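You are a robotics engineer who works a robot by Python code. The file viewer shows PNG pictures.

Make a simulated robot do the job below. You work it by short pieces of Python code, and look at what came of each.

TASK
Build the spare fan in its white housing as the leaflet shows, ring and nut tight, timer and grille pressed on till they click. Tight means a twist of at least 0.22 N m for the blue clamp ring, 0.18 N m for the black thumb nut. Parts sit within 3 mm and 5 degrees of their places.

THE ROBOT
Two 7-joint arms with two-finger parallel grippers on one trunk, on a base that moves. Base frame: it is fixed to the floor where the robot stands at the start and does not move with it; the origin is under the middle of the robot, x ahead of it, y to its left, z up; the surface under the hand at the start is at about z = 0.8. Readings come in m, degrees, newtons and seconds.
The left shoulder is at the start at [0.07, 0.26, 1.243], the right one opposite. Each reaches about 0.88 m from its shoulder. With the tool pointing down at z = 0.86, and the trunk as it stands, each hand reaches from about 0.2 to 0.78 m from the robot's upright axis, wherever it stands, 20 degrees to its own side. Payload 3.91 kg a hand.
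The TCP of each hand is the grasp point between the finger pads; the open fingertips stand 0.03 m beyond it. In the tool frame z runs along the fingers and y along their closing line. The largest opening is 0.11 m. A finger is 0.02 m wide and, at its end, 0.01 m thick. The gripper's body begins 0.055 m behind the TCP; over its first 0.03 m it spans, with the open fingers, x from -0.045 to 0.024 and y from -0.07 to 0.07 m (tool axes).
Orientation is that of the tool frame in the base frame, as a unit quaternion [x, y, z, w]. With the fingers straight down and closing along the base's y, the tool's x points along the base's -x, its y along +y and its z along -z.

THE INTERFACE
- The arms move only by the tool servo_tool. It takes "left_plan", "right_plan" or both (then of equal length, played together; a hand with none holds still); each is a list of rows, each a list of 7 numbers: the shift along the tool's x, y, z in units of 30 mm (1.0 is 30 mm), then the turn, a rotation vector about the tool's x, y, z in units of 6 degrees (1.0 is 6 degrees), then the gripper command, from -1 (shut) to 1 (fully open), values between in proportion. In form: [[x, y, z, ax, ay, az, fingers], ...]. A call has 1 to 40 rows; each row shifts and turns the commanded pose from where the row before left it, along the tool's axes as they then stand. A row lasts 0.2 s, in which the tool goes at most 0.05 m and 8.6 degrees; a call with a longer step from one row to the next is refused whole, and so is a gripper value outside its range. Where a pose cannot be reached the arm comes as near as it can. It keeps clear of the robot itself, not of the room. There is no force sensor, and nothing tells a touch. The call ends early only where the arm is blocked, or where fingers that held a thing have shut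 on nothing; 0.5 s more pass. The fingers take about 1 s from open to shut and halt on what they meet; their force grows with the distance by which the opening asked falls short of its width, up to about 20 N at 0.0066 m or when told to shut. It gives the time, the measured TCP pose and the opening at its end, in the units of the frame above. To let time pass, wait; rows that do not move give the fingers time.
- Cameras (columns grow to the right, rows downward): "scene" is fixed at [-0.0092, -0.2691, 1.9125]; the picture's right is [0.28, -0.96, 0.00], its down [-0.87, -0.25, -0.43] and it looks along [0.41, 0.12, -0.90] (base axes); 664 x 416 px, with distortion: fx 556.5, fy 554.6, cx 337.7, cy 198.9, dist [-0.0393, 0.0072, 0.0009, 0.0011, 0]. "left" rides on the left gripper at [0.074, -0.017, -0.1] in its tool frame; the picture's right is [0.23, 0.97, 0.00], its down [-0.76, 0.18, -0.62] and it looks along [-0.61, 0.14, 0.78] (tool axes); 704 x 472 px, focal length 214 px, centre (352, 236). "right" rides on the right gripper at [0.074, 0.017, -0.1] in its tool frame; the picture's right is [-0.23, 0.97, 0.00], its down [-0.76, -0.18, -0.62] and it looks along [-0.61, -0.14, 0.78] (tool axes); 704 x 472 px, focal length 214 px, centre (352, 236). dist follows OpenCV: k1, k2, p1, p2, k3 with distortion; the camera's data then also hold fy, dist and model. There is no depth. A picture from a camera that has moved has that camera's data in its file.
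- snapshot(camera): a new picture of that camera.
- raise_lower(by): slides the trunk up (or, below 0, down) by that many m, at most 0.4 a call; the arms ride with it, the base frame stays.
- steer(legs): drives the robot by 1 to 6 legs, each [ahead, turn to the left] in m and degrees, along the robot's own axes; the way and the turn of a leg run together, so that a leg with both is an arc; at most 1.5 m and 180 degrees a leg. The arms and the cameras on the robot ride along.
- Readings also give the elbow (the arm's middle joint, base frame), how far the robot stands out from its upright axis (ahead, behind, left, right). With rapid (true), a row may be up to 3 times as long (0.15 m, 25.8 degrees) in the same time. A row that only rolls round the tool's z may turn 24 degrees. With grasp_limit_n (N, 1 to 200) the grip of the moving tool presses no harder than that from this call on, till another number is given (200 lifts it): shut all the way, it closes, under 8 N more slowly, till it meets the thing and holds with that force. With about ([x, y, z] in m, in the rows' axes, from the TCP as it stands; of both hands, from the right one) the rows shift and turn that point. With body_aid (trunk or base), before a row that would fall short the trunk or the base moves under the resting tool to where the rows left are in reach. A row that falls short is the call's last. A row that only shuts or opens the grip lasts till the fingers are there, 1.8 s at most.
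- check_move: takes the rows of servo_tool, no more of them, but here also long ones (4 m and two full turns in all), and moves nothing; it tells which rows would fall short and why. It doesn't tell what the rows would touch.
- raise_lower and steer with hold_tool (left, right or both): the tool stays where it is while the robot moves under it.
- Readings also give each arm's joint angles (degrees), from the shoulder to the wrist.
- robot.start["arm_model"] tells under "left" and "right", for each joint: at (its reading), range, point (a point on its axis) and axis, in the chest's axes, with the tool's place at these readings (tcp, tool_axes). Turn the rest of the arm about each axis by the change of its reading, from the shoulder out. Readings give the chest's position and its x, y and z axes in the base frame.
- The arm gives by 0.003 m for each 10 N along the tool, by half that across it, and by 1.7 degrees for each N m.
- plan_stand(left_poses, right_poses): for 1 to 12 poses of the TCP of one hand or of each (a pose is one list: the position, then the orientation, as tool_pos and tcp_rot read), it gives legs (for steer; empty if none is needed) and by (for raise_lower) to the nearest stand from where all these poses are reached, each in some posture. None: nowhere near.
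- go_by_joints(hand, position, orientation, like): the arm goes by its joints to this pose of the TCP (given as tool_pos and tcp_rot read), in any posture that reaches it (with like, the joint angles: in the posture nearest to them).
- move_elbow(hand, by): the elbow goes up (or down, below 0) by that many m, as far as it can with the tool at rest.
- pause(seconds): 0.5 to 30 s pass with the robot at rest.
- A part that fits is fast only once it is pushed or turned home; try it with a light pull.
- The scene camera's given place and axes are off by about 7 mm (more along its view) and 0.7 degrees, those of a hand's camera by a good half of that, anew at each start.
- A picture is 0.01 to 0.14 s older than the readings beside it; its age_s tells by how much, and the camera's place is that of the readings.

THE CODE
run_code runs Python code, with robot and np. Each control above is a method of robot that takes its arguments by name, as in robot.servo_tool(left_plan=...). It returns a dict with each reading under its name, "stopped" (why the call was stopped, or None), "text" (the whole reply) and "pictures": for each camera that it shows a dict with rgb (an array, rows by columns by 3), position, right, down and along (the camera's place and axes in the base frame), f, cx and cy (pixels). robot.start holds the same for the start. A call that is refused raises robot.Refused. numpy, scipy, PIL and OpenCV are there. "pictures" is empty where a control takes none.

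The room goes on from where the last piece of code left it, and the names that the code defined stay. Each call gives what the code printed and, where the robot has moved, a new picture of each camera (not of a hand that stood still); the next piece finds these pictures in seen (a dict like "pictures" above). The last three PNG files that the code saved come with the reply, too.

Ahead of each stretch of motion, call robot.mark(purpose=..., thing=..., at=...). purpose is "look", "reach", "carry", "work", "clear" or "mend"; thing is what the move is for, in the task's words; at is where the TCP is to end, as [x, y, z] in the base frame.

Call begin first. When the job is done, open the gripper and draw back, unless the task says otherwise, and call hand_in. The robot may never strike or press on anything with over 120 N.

Request:
begin()

```text
The code runs in /workdir/runs/start0.
time: 0.0
left_tool_pos: [0.4579, 0.0071, 1.1832]
left_tcp_rot: [0.0, 1.0, 0.0, -0.001]
left_gripper_width: 0.1099
left_joint angles: [141.3, -2.7, -123.2, 100.7, -44.6, 44.2, -163.7]
left_elbow: [0.3189, 0.2155, 1.5284]
right_tool_pos: [0.427, -0.4679, 1.116]
right_tcp_rot: [0.0, 1.0, 0.0, 0.0]
right_gripper_width: 0.1101
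right_joint angles: [-24.3, 132.7, 14.5, 115.1, -57.9, 27.5, 138.0]
right_elbow: [0.2048, -0.5322, 1.4708]
trunk travel left (down, up): [-0.753, 0.187]
robot x, y, heading: [0.0004, 0.0007, 0.0]
stands out: [0.508, 0.284, 0.325, 0.616]
chest position: [0.0005, -0.0016, 1.2439]
chest axes: [[1.0, 0.0, -0.0001], [0.0, 1.0, 0.0002], [0.0001, -0.0002, 1.0]]
at 0 s; pictures: scene, right, left
```

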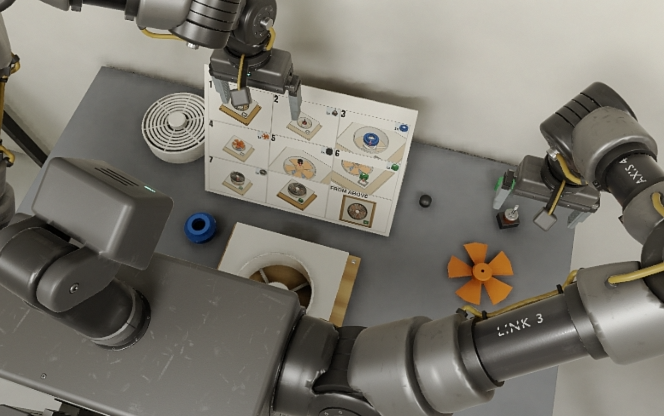

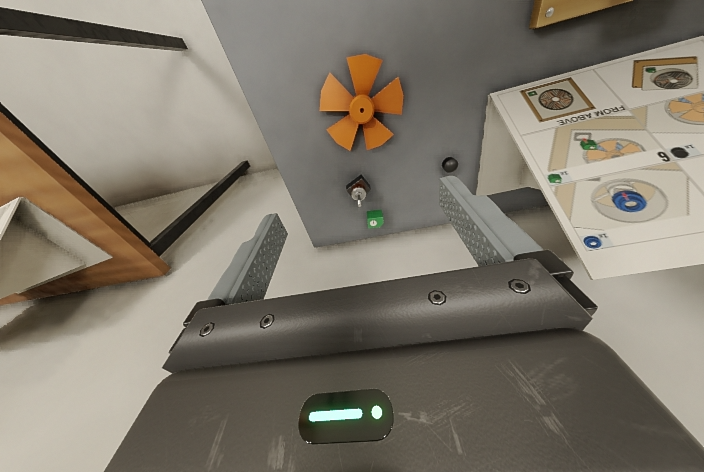

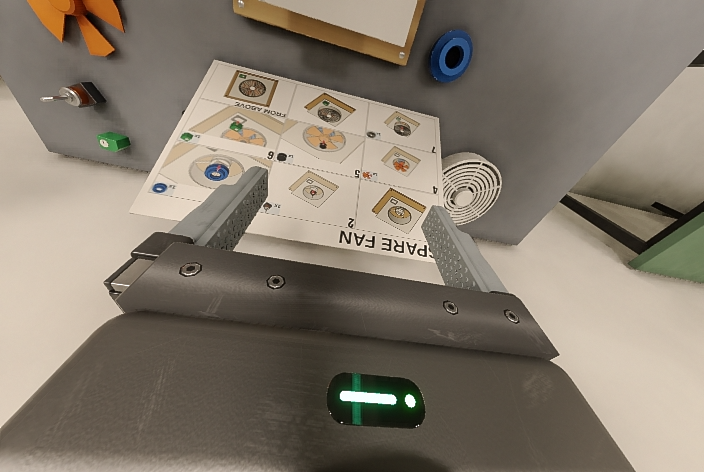

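```python
from PIL import Image
import cv2, os
print(os.getcwd(), os.listdir('.'))
print(robot.start.keys())
P=robot.start['pictures']
for k,v in P.items():
    print(k,{a:(b if a!='rgb' else b.shape) for a,b in v.items()})
def crop(img,x0,y0,x1,y1,s,name,rot=False):
    c=img[y0:y1,x0:x1]
    c=cv2.resize(c,None,fx=s,fy=s,interpolation=cv2.INTER_CUBIC)
    if rot: c=c[::-1,::-1]
    Image.fromarray(np.ascontiguousarray(c)).save(name)
crop(P['scene']['rgb'],190,50,430,250,5,'a.png')
crop(P['left']['rgb'],120,40,460,270,4,'b.png',True)
crop(P['right']['rgb'],470,30,704,290,5,'c.png',True)
print(robot.start['arm_model'])
```

```text
/workdir/runs/start0 ['now.json', '.link', '.new', '.mark', '.shown', 'printed.txt', 'pics']
dict_keys(['stopped', 'text', 'time', 'left_tool_pos', 'left_tcp_rot', 'left_gripper_width', 'left_joint angles', 'left_elbow', 'right_tool_pos', 'right_tcp_rot', 'right_gripper_width', 'right_joint angles', 'right_elbow', 'trunk travel left (down, up)', 'robot x, y, heading', 'stands out', 'chest position', 'chest axes', 'pictures', 'arm_model'])
scene {'position': array([-0.0092, -0.2691,  1.9125]), 'right': array([ 0.2803, -0.9599,  0.    ]), 'down': array([-0.868 , -0.2534, -0.4271]), 'along': array([ 0.41  ,  0.1197, -0.9042]), 'f': 556.5, 'cx': 337.7, 'cy': 198.9, 'fy': 554.6, 'dist': array([-0.0393,  0.0072,  0.0009,  0.0011,  0.    ]), 'model': 'radial', 'age_s': 0.112, 'rgb': (416, 664, 3)}
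right {'position': array([ 0.3517, -0.4503,  1.2172]), 'right': array([2.272e-01, 9.738e-01, 9.000e-04]), 'down': array([ 0.7605, -0.178 ,  0.6245]), 'along': array([ 0.6083, -0.1412, -0.7811]), 'f': 214.5, 'cx': 352.0, 'cy': 236.0, 'age_s': 0.087, 'rgb': (472, 704, 3)}
left {'position': array([ 0.3831, -0.0124,  1.2841]), 'right': array([-2.277e-01,  9.737e-01,  7.000e-04]), 'down': array([0.7624, 0.1779, 0.6222]), 'along': array([ 0.6057,  0.1422, -0.7829]), 'f': 214.5, 'cx': 352.0, 'cy': 236.0, 'age_s': 0.114, 'rgb': (472, 704, 3)}
{'left': {'at': [141.29, -2.71, -123.19, 100.66, -44.58, 44.2, -163.71], 'range': [[-66.0, 170.0], [-23.0, 147.0], [-147.0, 147.0], [2.0, 144.0], [-84.0, 84.0], [-115.0, 115.0], [-172.0, 172.0]], 'point': [[0.0698, 0.1881, 0.0], [0.0698, 0.2604, 0.0], [0.1407, 0.2551, 0.0885], [0.3186, 0.2167, 0.2834], [0.405, 0.0218, 0.1865], [0.4569, 0.0067, 0.131], [0.4569, 0.0067, 0.076]], 'axis': [[0.0, -1.0, 0.0002], [-0.7804, 0.0001, 0.6253], [-0.6246, 0.047, -0.7795], [0.6692, 0.5468, -0.5032], [-0.6883, 0.2008, -0.6971], [0.28, 0.96, 0.0001], [0.0001, -0.0001, 1.0]], 'slides': [False, False, False, False, False, False, False], 'tcp': [0.4569, 0.0067, -0.059], 'tool_axes': [[-1.0, -0.0005, 0.0001], [-0.0005, 1.0, 0.0001], [-0.0001, 0.0001, -1.0]]}, 'right': {'at': [-24.35, 132.68, 14.5, 115.08, -57.87, 27.47, 137.99], 'range': [[-66.0, 170.0], [-23.0, 147.0], [-147.0, 147.0], [2.0, 144.0], [-84.0, 84.0], [-115.0, 115.0], [-172.0, 172.0]], 'point': [[0.0698, -0.1875, 0.0001], [0.0698, -0.2599, 0.0001], [0.1015, -0.3433, 0.0703], [0.2053, -0.5327, 0.2268], [0.3996, -0.4432, 0.1317], [0.4262, -0.4671, 0.0629], [0.4262, -0.4671, 0.0079]], 'axis': [[0.0, -1.0, 0.0002], [-0.9111, 0.0001, 0.4122], [0.2794, -0.735, 0.6179], [0.0651, 0.6565, 0.7515], [0.6591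, -0.5938, 0.4616], [0.6692, 0.7431, 0.0005], [0.0005, 0.0001, -1.0]], 'slides': [False, False, False, False, False, False, False], 'tcp': [0.4263, -0.4671, -0.1271], 'tool_axes': [[-1.0, -0.0002, -0.0005], [-0.0002, 1.0, 0.0001], [0.0005, 0.0001, -1.0]]}}
at 0 s; pictures: a.png, b.png, c.png
```

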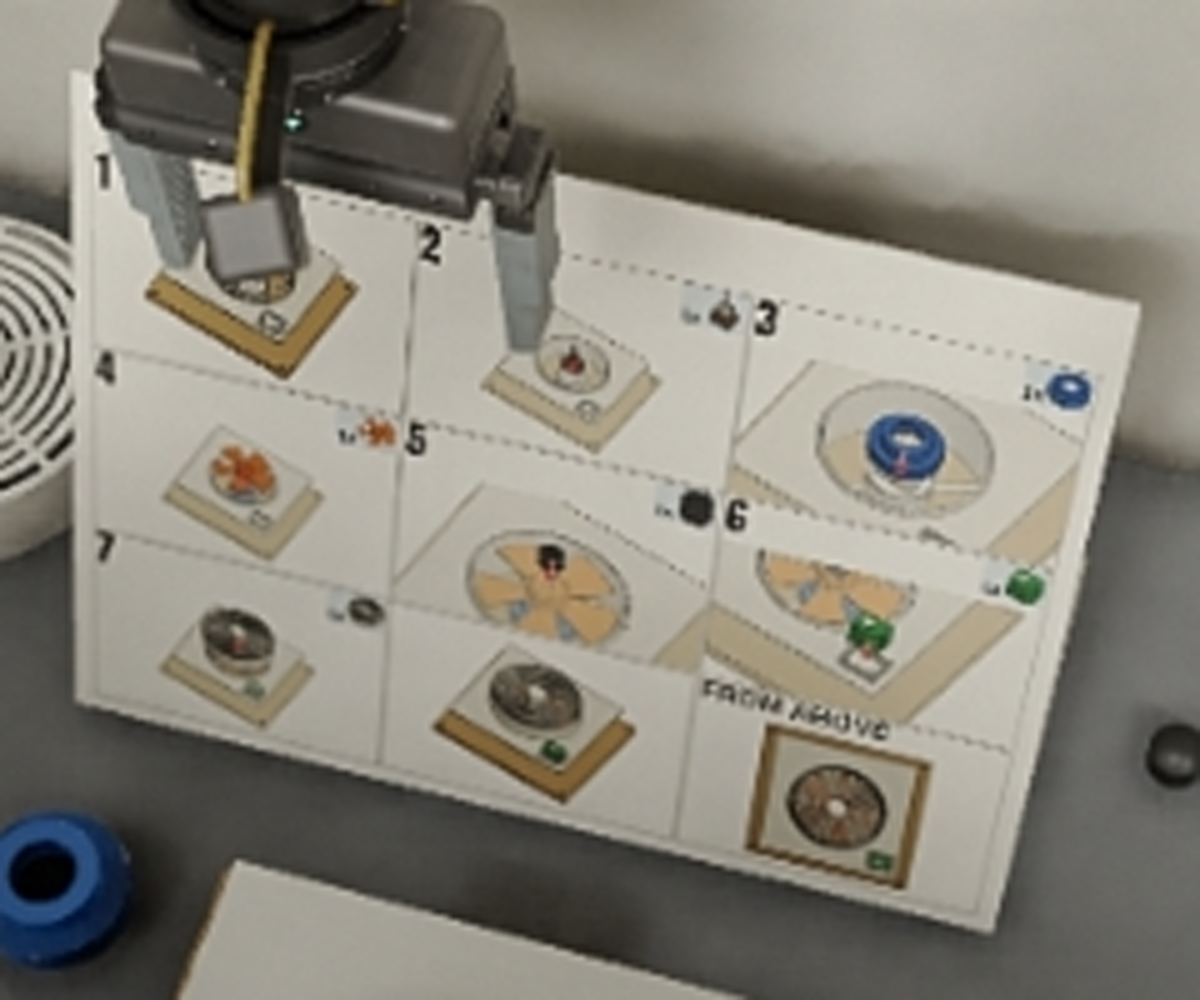

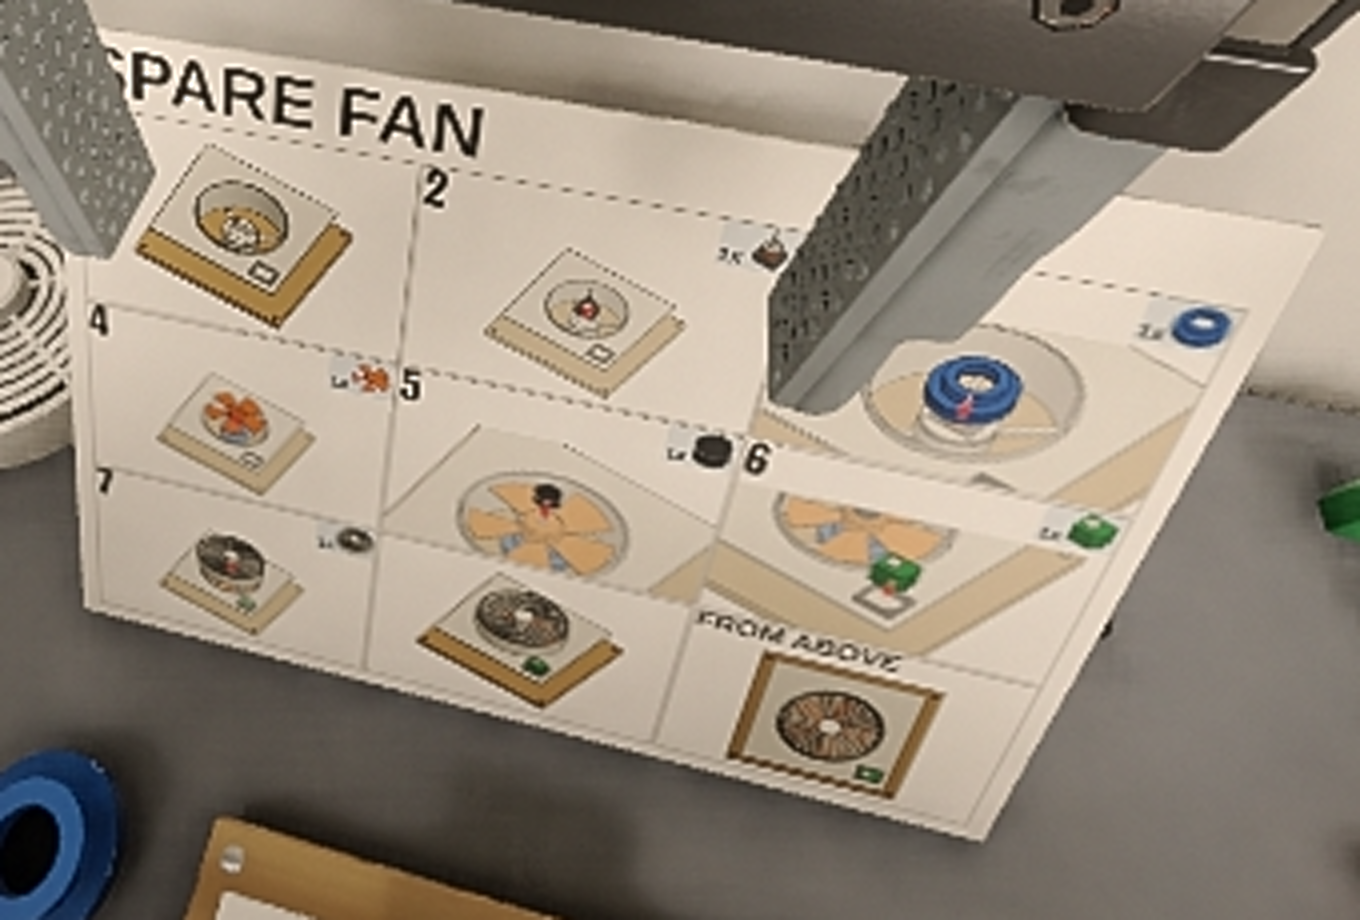

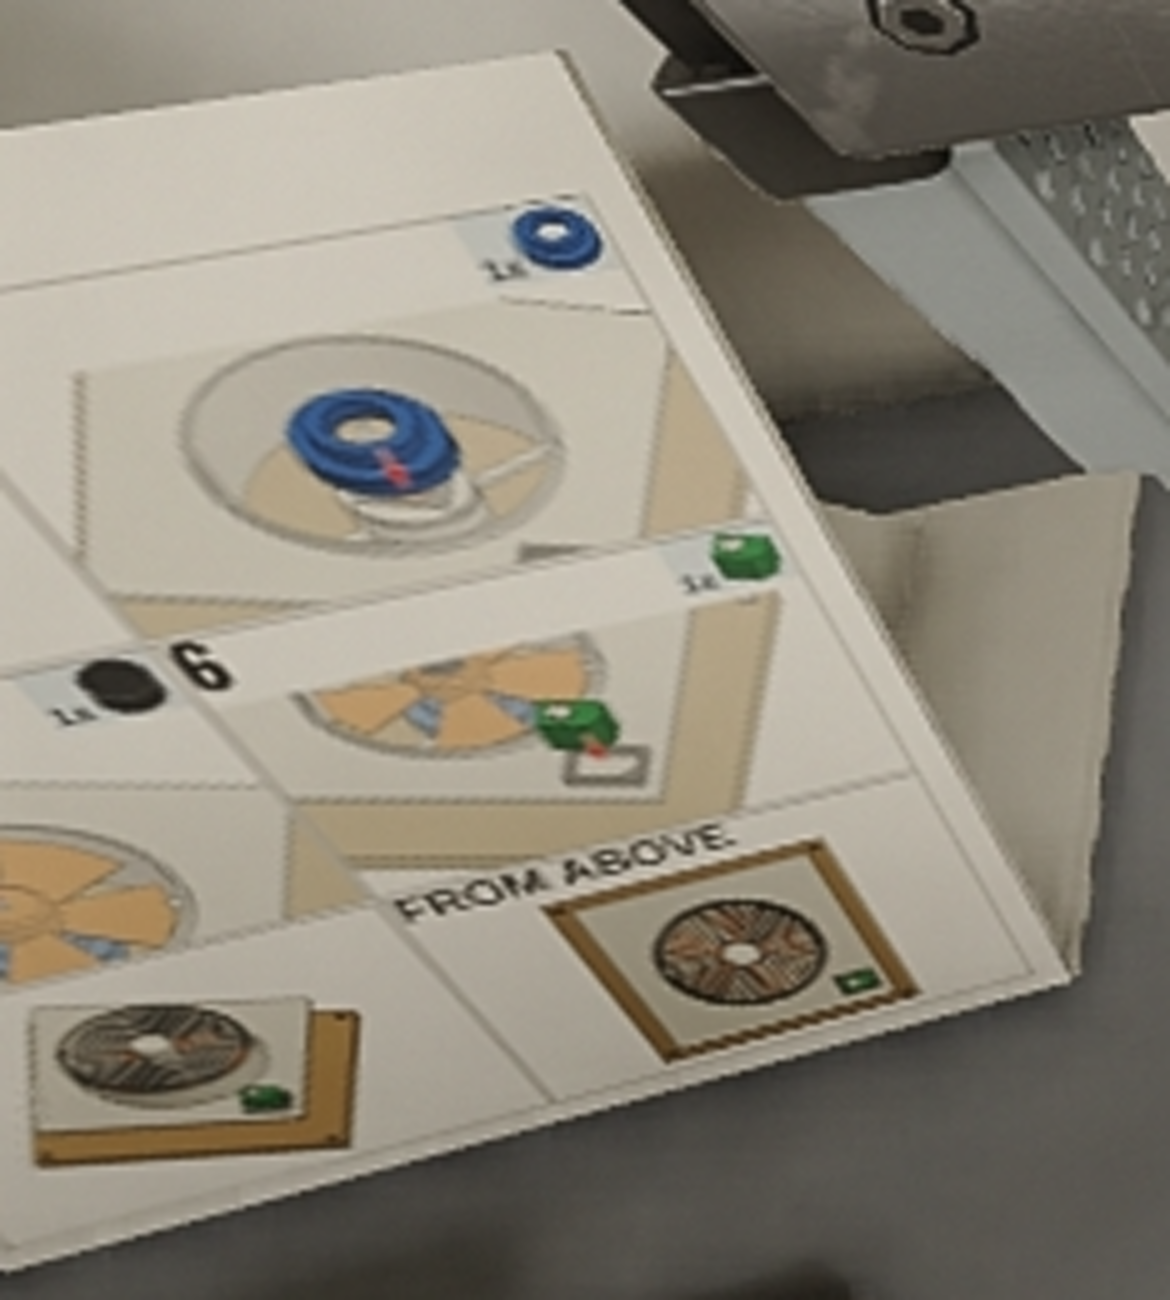

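```python
from scipy.spatial.transform import Rotation as Rot
np.set_printoptions(precision=4,suppress=True,linewidth=160)
def ray(p,u,v):
    if 'dist' in p:
        K=np.array([[p['f'],0,p['cx']],[0,p.get('fy',p['f']),p['cy']],[0,0,1.]])
        xy=cv2.undistortPoints(np.array([[[u,v]]],float),K,np.array(p['dist'])).ravel()
    else:
        xy=np.array([(u-p['cx'])/p['f'],(v-p['cy'])/p['f']])
    d=p['along']+xy[0]*p['right']+xy[1]*p['down']
    return np.array(p['position']),d/np.linalg.norm(d)
def onz(p,u,v,z):
    o,d=ray(p,u,v); return o+d*(z-o[2])/d[2]
def proj(p,X):
    X=np.atleast_2d(X)-p['position']
    c=np.stack([X@p['right'],X@p['down'],X@p['along']],1)
    x=c[:,0]/c[:,2];y=c[:,1]/c[:,2]
    if 'dist' in p:
        k1,k2,p1,p2,k3=p['dist'];r2=x*x+y*y;f=1+k1*r2+k2*r2**2+k3*r2**3
        x,y=x*f+2*p1*x*y+p2*(r2+2*x*x),y*f+p1*(r2+2*y*y)+2*p2*x*y
    return np.stack([p['f']*x+p['cx'],p.get('fy',p['f'])*y+p['cy']],1)
def tri(obs):
    A=np.zeros((3,3));b=np.zeros(3)
    for p,u,v in obs:
        o,d=ray(p,u,v);M=np.eye(3)-np.outer(d,d);A+=M;b+=M@o
    X=np.linalg.solve(A,b)
    return X,[np.round(proj(p,X)[0]-[u,v],1) for p,u,v in obs]
def ortho(p,x0,x1,y0,y1,z,res=0.0005):
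    xs=np.arange(x1,x0,-res);ys=np.arange(y1,y0,-res)
    Y,X=np.meshgrid(ys,xs)
    uv=proj(p,np.stack([X.ravel(),Y.ravel(),np.full(X.size,z)],1)).astype(np.float32)
    return cv2.remap(p['rgb'],uv[:,0].reshape(X.shape),uv[:,1].reshape(X.shape),cv2.INTER_CUBIC)
def gcrop(img,x0,y0,x1,y1,s,name=None,step=10):
    c=cv2.resize(img[y0:y1,x0:x1],None,fx=s,fy=s,interpolation=cv2.INTER_CUBIC).copy()
    for x in range((x0//step+1)*step,x1,step):
        X=int((x-x0+.5)*s);cv2.line(c,(X,0),(X,8),(255,255,0),1);cv2.putText(c,str(x),(X-12,20),0,0.38,(255,255,0),1)
    for y in range((y0//step+1)*step,y1,step):
        Y=int((y-y0+.5)*s);cv2.line(c,(0,Y),(8,Y),(255,255,0),1);cv2.putText(c,str(y),(10,Y+4),0,0.38,(255,255,0),1)
    if name: Image.fromarray(c).save(name)
    return c
S,L,R=P['scene'],P['left'],P['right']
print('imp',tri([(S,482.5,271),(R,361,109)]))
print('nut',tri([(S,425,200.5),(R,450,163.5)]))
print('motor',tri([(S,511,215),(R,359,193),(L,70,97)]))
print('ring',tri([(S,198.5,224),(L,454,56)]))
print('grille',tri([(S,177,119),(L,463,198)]))
print('timer',tri([(R,374,222),(L,104,143)]))
print('leaf corner',tri([(S,388.5,236),(L,214,60),(R,489,95)]))
print('leaf top corner',tri([(S,417.5,110),(L,130,213),(R,591,279)]))
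gcrop(S['rgb'],430,150,560,320,7,'a.png')
gcrop(R['rgb'],310,40,470,240,6,'b.png')
gcrop(L['rgb'],20,60,150,170,8,'c.png')
```

```text
imp (array([ 0.4054, -0.4503,  0.8404]), [array([-0.7, -0.8]), array([-1.2, -0.6])])
nut (array([ 0.5313, -0.3071,  0.8273]), [array([-0. ,  0.3]), array([0. , 0.3])])
motor (array([ 0.5409, -0.4838,  0.8412]), [array([-2.2,  0.2]), array([-1.8, -1.1]), array([-1. ,  2.4])])
ring (array([0.3361, 0.1356, 0.8509]), [array([-1.5, -0.5]), array([-2.1, -0.4])])
grille (array([0.5357, 0.2527, 0.9005]), [array([0.2, 0.5]), array([0.2, 0.5])])
timer (array([ 0.6147, -0.4633,  0.8392]), [array([-0. , -1.8]), array([-0.6,  1.8])])
leaf corner (array([ 0.4349, -0.2473,  0.8096]), [array([-2. ,  0.4]), array([-1.9,  3.3]), array([-0.7, -2.3])])
leaf top corner (array([ 0.5838, -0.244 ,  1.066 ]), [array([-1.7,  1.6]), array([-2.4,  3.2]), array([-2.7, -0.7])])
at 0 s; pictures: a.png, b.png, c.png
```

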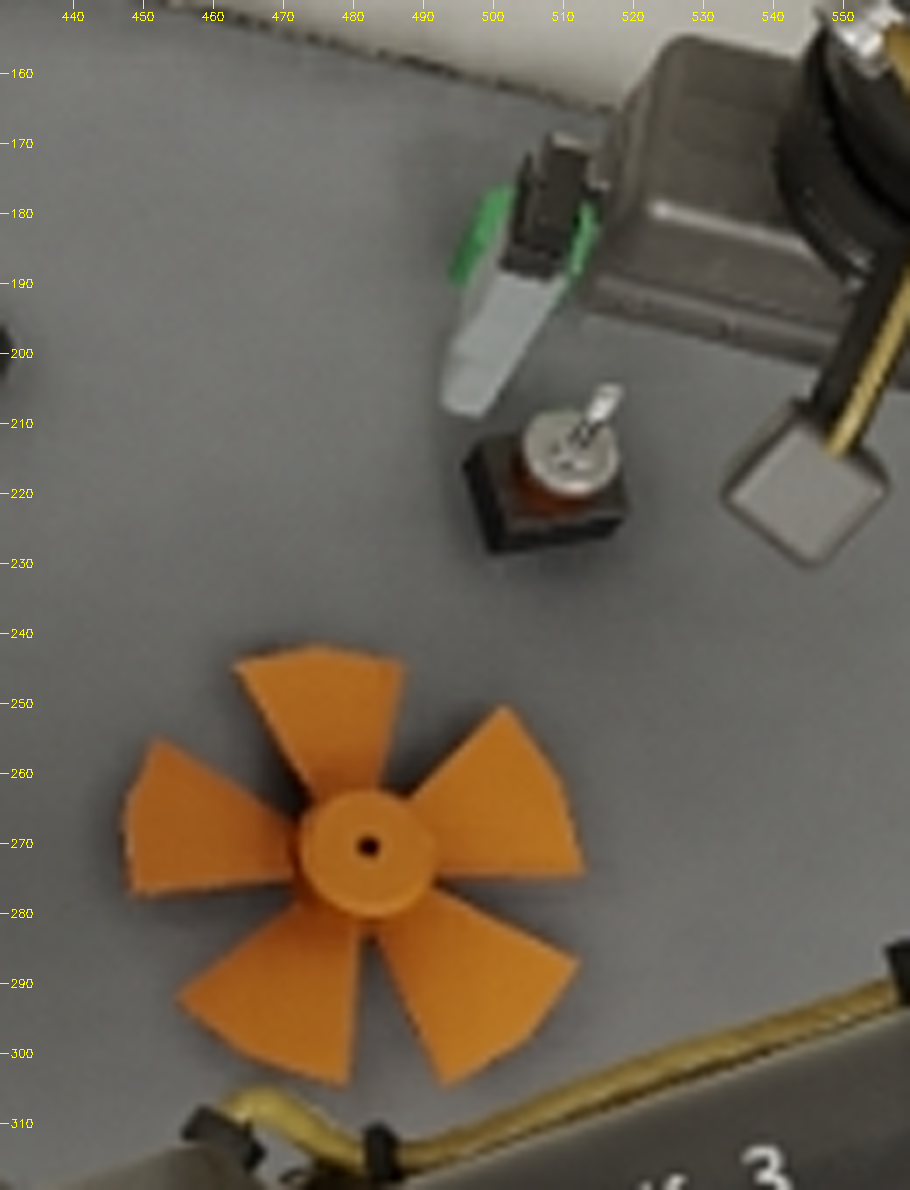

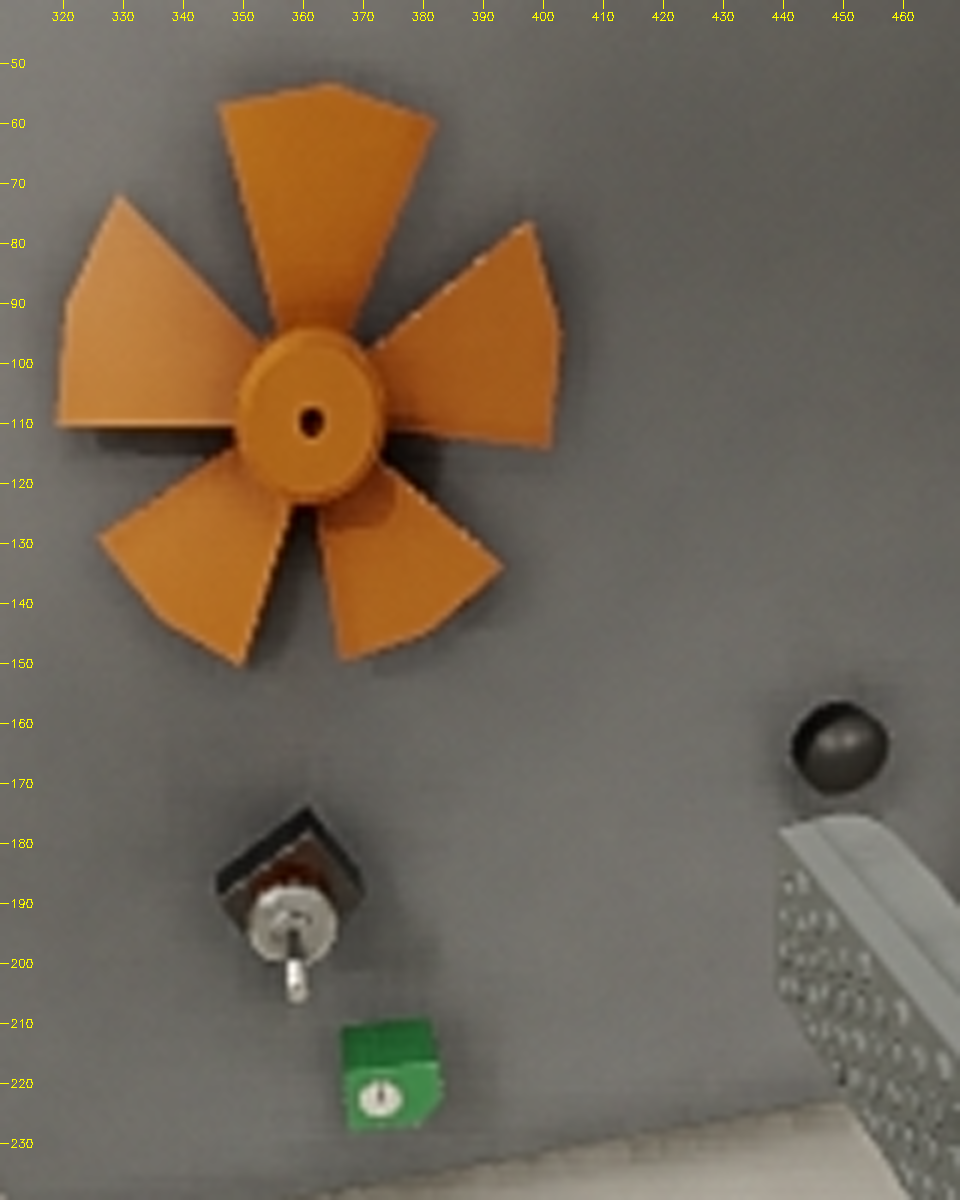

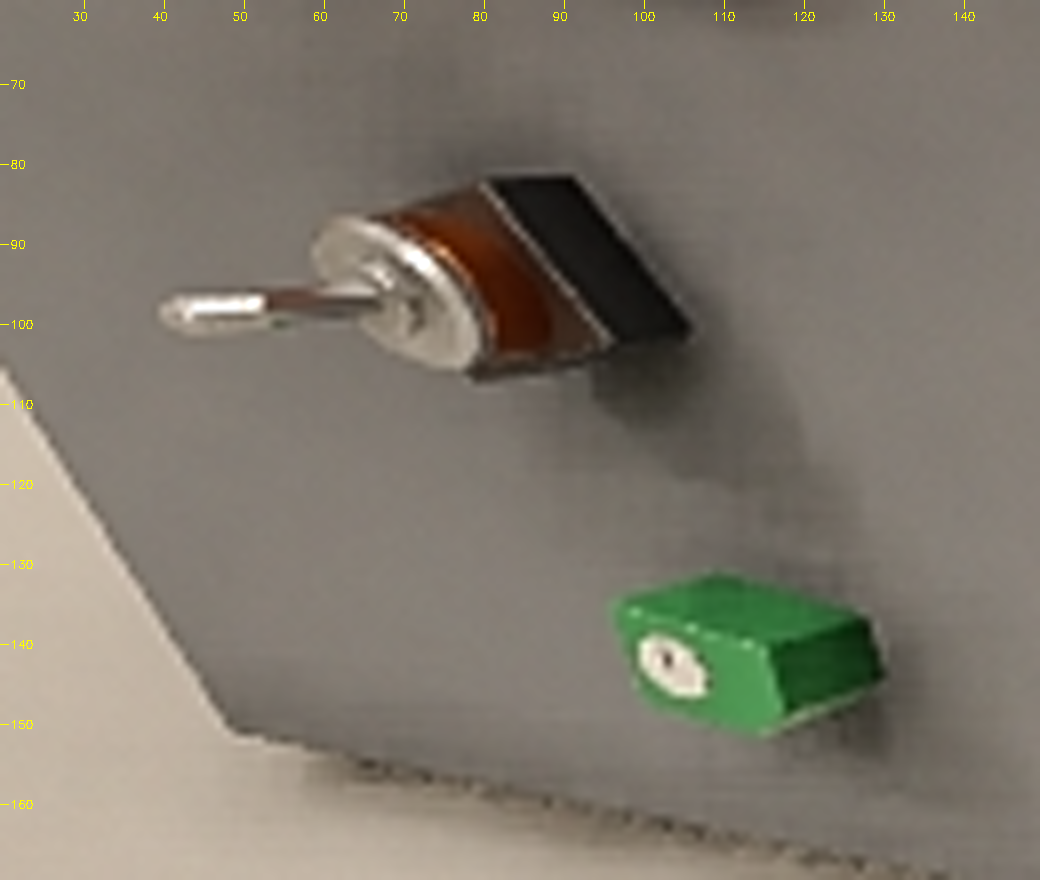

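```python
gcrop(S['rgb'],170,190,380,340,6,'a.png')
gcrop(L['rgb'],220,0,520,110,5,'b.png')
a=gcrop(S['rgb'],130,80,220,175,8);b=gcrop(L['rgb'],425,140,515,235,8)
Image.fromarray(np.hstack([a,b])).save('c.png')
```

```text
at 0 s; pictures: a.png, b.png, c.png
```

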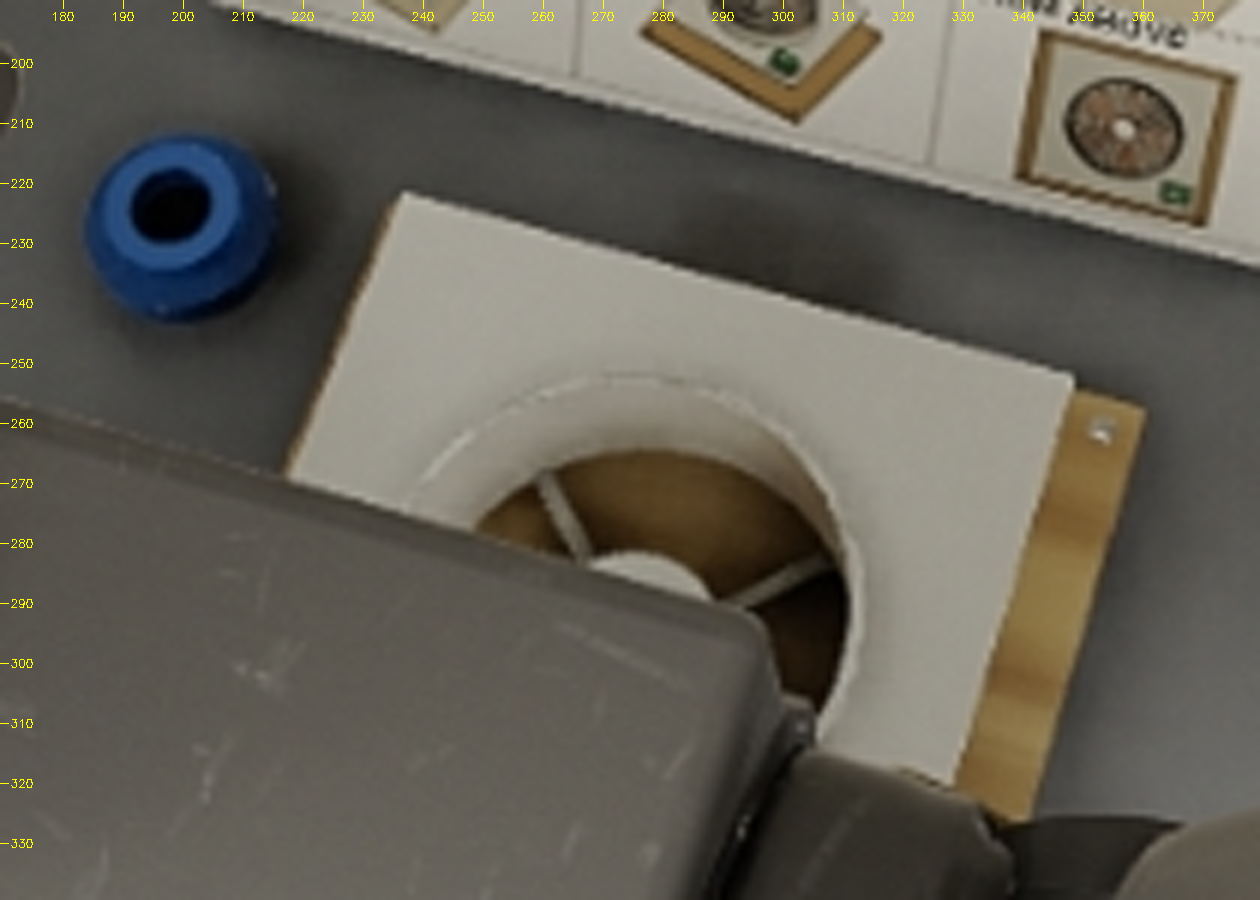

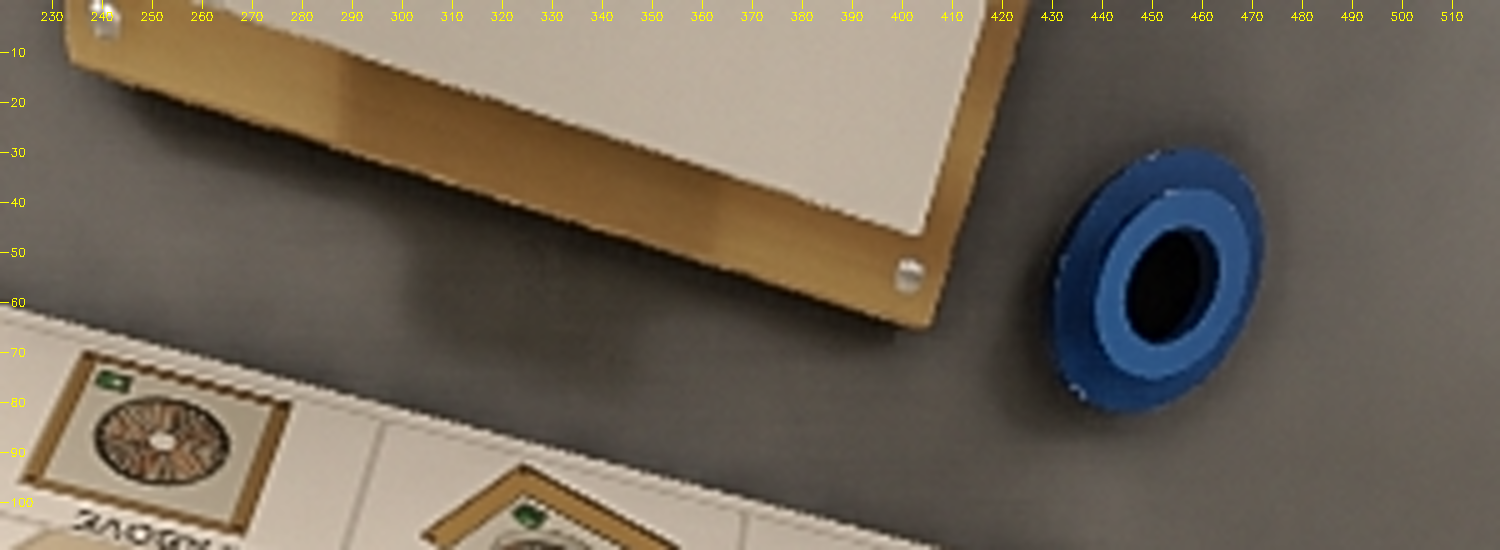

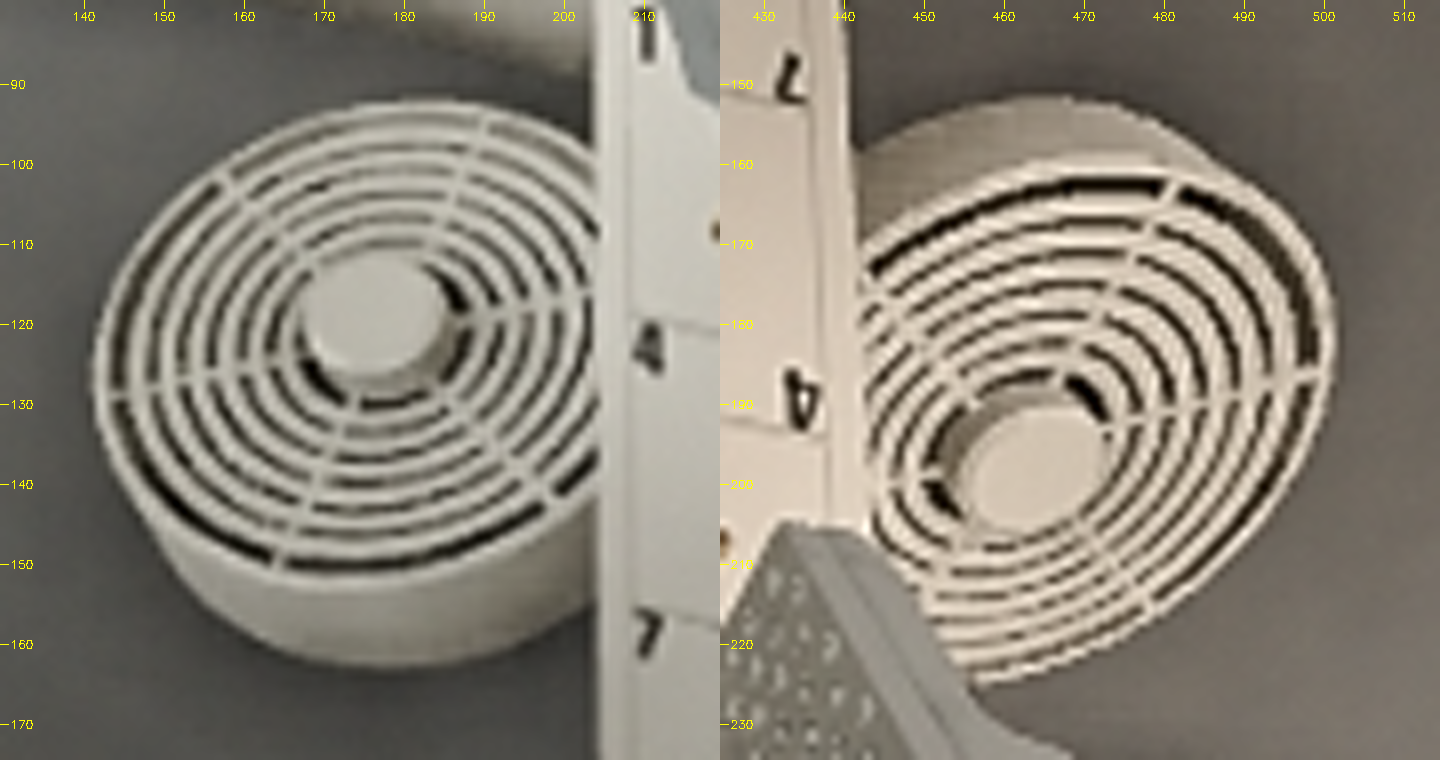

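```python
print('white corner FL',tri([(S,236.6,221.2),(L,404,46.5)]))
print('screw FR',tri([(S,353,261.3),(L,240.3,3.8),(R,549.5,11)]))
print('board FR',tri([(S,360.5,257.5),(L,233.3,12),(R,530,28.5)]))
print('ring top',tri([(S,197.7,223.6),(L,454,56.4)]))
print('grille knob',tri([(S,176,118.6),(L,463.8,198.3)]))
print('shaft tip',tri([(S,516.3,206.3),(L,42,98.7),(R,359,205)]))
print('timer dial',tri([(L,103.5,142.5),(R,373,222.5)]))
print('motor corner',tri([(L,105.7,100.7),(R,370.5,184.5)]))
print('table corner',tri([(L,48.5,151),(R,314.5,248)]))
for z in (0.86,0.88):
    print(z,[onz(S,*uv,z) for uv in [(236.6,221.2),(348.5,252),(276,251.5),(313.5,290),(237,274),(328,320)]])
Image.fromarray(ortho(S,0.05,0.75,-0.7,0.45,0.81,0.001)).save('a.png')
Image.fromarray(ortho(S,0.1,0.4,-0.3,0.2,0.87,0.0005)).save('b.png')
```

```text
white corner FL (array([0.3482, 0.0488, 0.8937]), [array([-1.9, -0.1]), array([-2.8,  0.3])])
screw FR (array([ 0.355 , -0.1919,  0.8226]), [array([-1.7,  0.5]), array([-1.8,  3.1]), array([-0. , -2.1])])
board FR (array([ 0.3676, -0.2056,  0.8155]), [array([-1.2,  1.6]), array([-1.5,  4.5]), array([ 1.3, -2.1])])
ring top (array([0.3365, 0.1367, 0.8508]), [array([-1.1, -0.4]), array([-1.6, -0.3])])
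grille knob (array([0.5367, 0.2559, 0.8989]), [array([0.2, 0.6]), array([0.2, 0.6])])
shaft tip (array([ 0.5405, -0.4837,  0.8844]), [array([-1.7,  0.7]), array([-1.1,  3.7]), array([-1.3, -2. ])])
timer dial (array([ 0.6153, -0.4654,  0.8381]), [array([-0.8,  2.2]), array([-0. , -2.2])])
motor corner (array([ 0.5438, -0.4561,  0.8067]), [array([-0.3,  2.1]), array([-0.1, -1.9])])
table corner (array([ 0.6802, -0.6243,  0.8064]), [array([-1.4,  2.5]), array([ 0.1, -2.5])])
0.86 [array([0.361 , 0.0556, 0.86  ]), array([ 0.3609, -0.1836,  0.86  ]), array([ 0.3211, -0.0438,  0.86  ]), array([ 0.2663, -0.1396,  0.86  ]), array([0.2549, 0.0147, 0.86  ]), array([ 0.218 , -0.1835,  0.86  ])]
0.88 [array([0.3539, 0.0494, 0.88  ]), array([ 0.3539, -0.1852,  0.88  ]), array([ 0.3149, -0.0481,  0.88  ]), array([ 0.2611, -0.1421,  0.88  ]), array([0.2499, 0.0093, 0.88  ]), array([ 0.2136, -0.1852,  0.88  ])]
at 0 s; pictures: a.png, b.png
```

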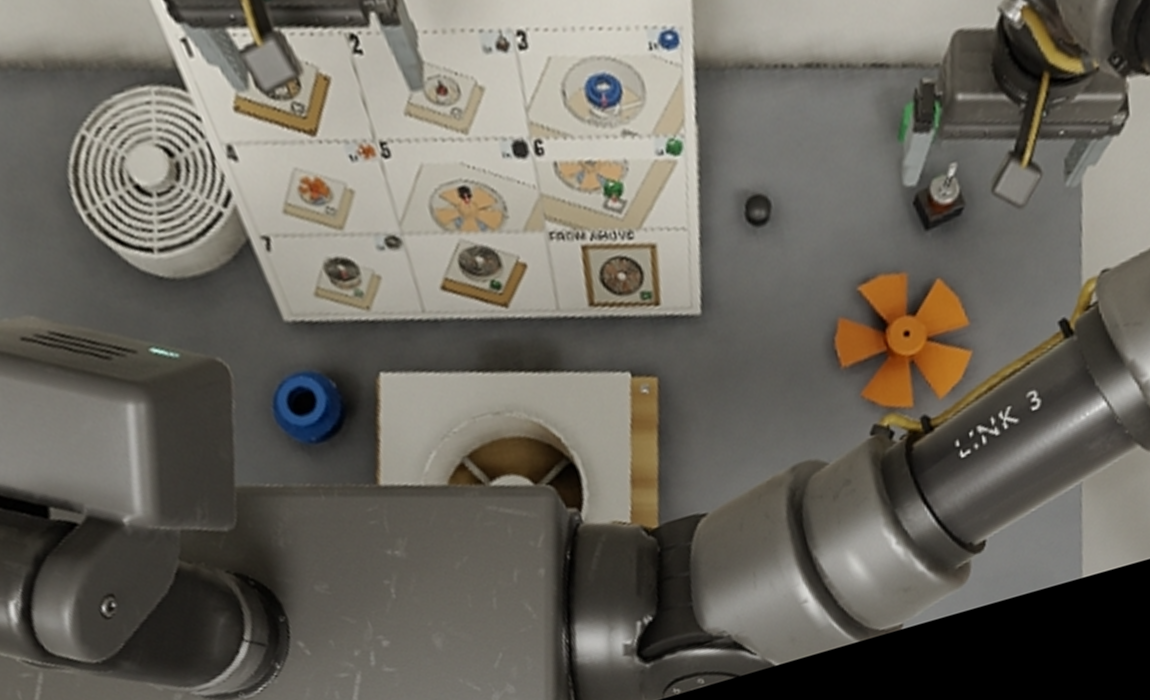

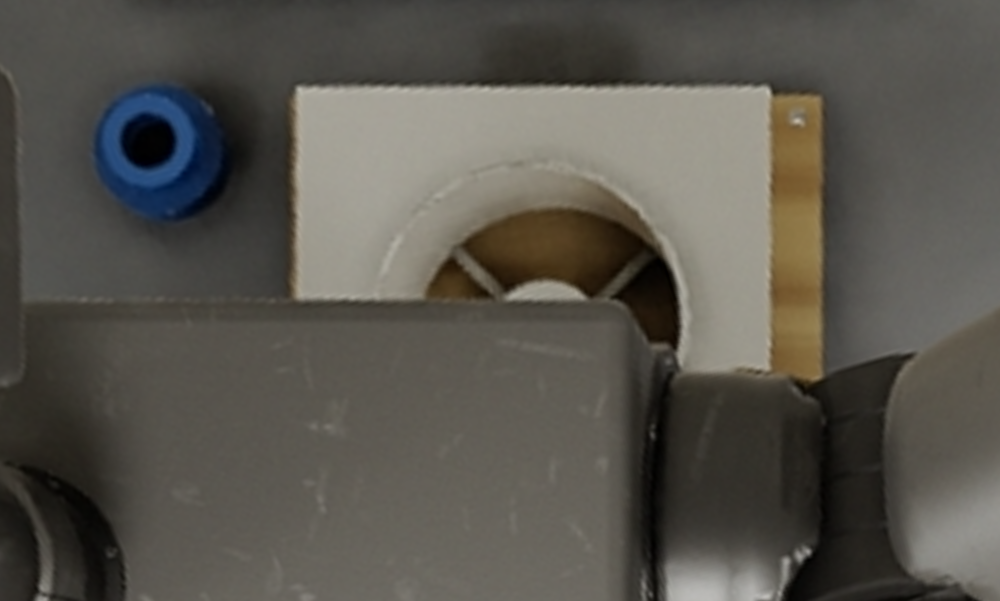

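```python
from scipy.optimize import least_squares
AM=robot.start['arm_model']
def fk(h,q,allp=False):
    m=AM[h];Rm=np.eye(3);t=np.zeros(3);pts=[]
    for i in range(7):
        p=np.array(m['point'][i]);a=np.array(m['axis'][i]);a=a/np.linalg.norm(a)
        pts.append(Rm@p+t)
        Ri=Rot.from_rotvec(a*np.radians(q[i]-m['at'][i])).as_matrix()
        t=Rm@(p-Ri@p)+t;Rm=Rm@Ri
    tcp=Rm@np.array(m['tcp'])+t;Rt=Rm@np.array(m['tool_axes']).T
    return (tcp,Rt,np.array(pts)) if allp else (tcp,Rt)
def Rdown(yaw):
    return Rot.from_euler('z',yaw,degrees=True).as_matrix()@np.diag([-1.,1,-1])
def pose(p,yaw): return list(map(float,p))+list(map(float,Rot.from_matrix(Rdown(yaw)).as_quat()))
def ik(h,p,Rt,chest,q0):
    rg=np.array(AM[h]['range'])
    def f(q):
        a,b=fk(h,q)
        return np.r_[(a+chest-p)*1000,Rot.from_matrix(b@Rt.T).as_rotvec()*300,(q-q0)*0.01]
    r=least_squares(f,np.clip(q0,rg[:,0]+3.1,rg[:,1]-3.1),bounds=(rg[:,0]+3,rg[:,1]-3))
    return r.x,np.linalg.norm(r.fun[:6])
T={'right':[('motor',[.541,-.484,.86],30),('hous',[.235,-.067,.89],0),('housup',[.235,-.067,1.03],0),('nut',[.531,-.307,.84],90),('timer',[.615,-.465,.85],0),('slot',[.145,-.15,.93],0)],
 'left':[('ring',[.336,.137,.865],0),('hous',[.235,-.067,.89],0),('housup',[.235,-.067,1.05],0),('grille',[.537,.256,.91],0)]}
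for ch in ([0,0,1.243],[-.08,0,1.243],[-.08,0,1.15],[-.12,0,1.15]):
    print(ch)
    for h in T:
        for n,p,y in T[h]:
            q,e=ik(h,np.array(p),Rdown(y),np.array(ch),np.array(AM[h]['at']))
            print('  ',h,n,q.round(0),round(e,1),fk(h,q,True)[2][3]+ch)
print(robot.plan_stand(left_poses=[pose(p,y) for n,p,y in T['left']],right_poses=[pose(p,y) for n,p,y in T['right']]))
```

```text
[0, 0, 1.243]
   right motor [-63. 144.   5.  93. -18.  17. 113.] 46.1 [ 0.358  -0.4801  1.3553]
   right hous [-63. 144.  32. 141. -26.  -6. 169.] 211.1 [ 0.3631 -0.469   1.363 ]
   right housup [-63. 144.  47. 141. -36.   2. 169.] 205.2 [ 0.3641 -0.4639  1.3694]
   right nut [-63. 144.  23. 110. -29.   4.  64.] 98.3 [ 0.3619 -0.4726  1.3599]
   right timer [-63. 144.  10.  89. -21.  18. 142.] 94.8 [ 0.3594 -0.4777  1.3565]
   right slot [-63. 144.  25. 141. -27.  -1. 169.] 204.9 [ 0.3622 -0.4717  1.3606]
   left ring [ 103.    2. -142.  131.  -40.  -19. -156.] 0.0 [0.4439 0.2521 1.3071]
   left hous [  83.  -20. -105.  118.  -81.  -12. -132.] 10.9 [0.4113 0.1028 1.1909]
   left housup [ 124.  -20.  -97.  127.  -56.   15. -121.] 0.0 [0.3575 0.1021 1.4336]
   left grille [ 113.   13. -144.  112.  -44.   -0. -169.] 93.9 [0.4233 0.3287 1.3633]
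[-0.08, 0, 1.243]
   right motor [-63. 144.   9.  86. -21.  21. 111.] 90.5 [ 0.2792 -0.4781  1.3563]
   right hous [-63. 144.  34. 141. -28. -10. 169.] 189.0 [ 0.2834 -0.468   1.3641]
   right housup [-63. 144.  56. 135. -45.   7. 169.] 176.4 [ 0.284  -0.4613  1.3737]
   right nut [-63. 144.  25. 102. -29.   9.  61.] 134.2 [ 0.2822 -0.4716  1.3606]
   right timer [-63. 144.  14.  83. -22.  21. 141.] 144.6 [ 0.2802 -0.4763  1.3573]
   right slot [-63. 144.  29. 141. -30.  -6. 169.] 155.1 [ 0.2828 -0.47    1.3621]
   left ring [ 106.    5. -143.  117.  -37.   -6. -169.] 0.0 [0.3612 0.2734 1.3204]
   left hous [  99.  -20. -118.  109.  -58.   -2. -143.] 0.0 [0.3343 0.1053 1.2805]
   left housup [ 132.  -17. -113.  118.  -40.   20. -134.] 0.0 [0.2608 0.1206 1.4691]
   left grille [ 111.   10. -144.  100.  -44.    5. -169.] 130.3 [0.3493 0.3097 1.3547]
[-0.08, 0, 1.15]
   right motor [-63. 144.  20.  77. -37.  30. 104.] 35.9 [ 0.2814 -0.4737  1.266 ]
   right hous [-63. 144.  44. 141. -34.  -6. 169.] 173.4 [ 0.284  -0.4648  1.275 ]
   right housup [-63. 144.  86. 126. -75.  32. 169.] 176.9 [ 0.2799 -0.4571  1.2954]
   right nut [-63. 144.  36.  98. -43.  14.  60.] 80.1 [ 0.2836 -0.4673  1.2719]
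   right timer [-63. 144.  23.  76. -34.  28. 135.] 94.3 [ 0.2819 -0.4725  1.2669]
   right slot [-58. 144.  37. 141. -36.   4. 169.] 169.0 [ 0.2728 -0.4669  1.2958]
   left ring [ 119.    8. -138.  124.  -39.    3. -165.] 0.0 [0.3327 0.2903 1.3103]
   left hous [ 119.  -20. -116.  116.  -46.   10. -136.] 0.0 [0.2976 0.1049 1.3087]
   left housup [ 142.  -11. -107.  116.  -41.   34. -136.] 0.0 [0.2229 0.1586 1.4318]
   left grille [ 122.   12. -144.  103.  -43.   13. -169.] 125.3 [0.3199 0.3185 1.3284]
[-0.12, 0, 1.15]
   right motor [-63. 144.  21.  75. -36.  30. 103.] 64.3 [ 0.2416 -0.4733  1.2663]
   right hous [-63. 144.  50. 134. -41.   2. 169.] 165.3 [ 0.2441 -0.463   1.2778]
   right housup [-63. 144.  84. 124. -74.  30. 169.] 159.4 [ 0.2401 -0.4572  1.2948]
   right nut [-63. 144.  36.  94. -41.  16.  57.] 103.8 [ 0.2436 -0.4673  1.2719]
   right timer [-63. 144.  23.  74. -33.  28. 135.] 123.8 [ 0.242  -0.4723  1.2671]
   right slot [-56. 144.  38. 141. -36.   3. 169.] 148.0 [ 0.2266 -0.4668  1.3074]
   left ring [ 120.    5. -144.  117.  -33.    8. -169.] 1.3 [0.2894 0.2744 1.3191]
   left hous [ 122.  -20. -122.  111.  -40.   14. -142.] 0.0 [0.254  0.1086 1.319 ]
   left housup [ 140.  -11. -111.  110.  -43.   36. -143.] 0.0 [0.1937 0.161  1.4234]
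   left grille [ 120.   10. -144.   97.  -42.   15. -169.] 144.2 [0.2861 0.3107 1.3188]
{'stopped': None, 'text': 'legs: None\nby: None', 'legs': None, 'by': None, 'pictures': {}}
at 0 s; pictures: scene
```

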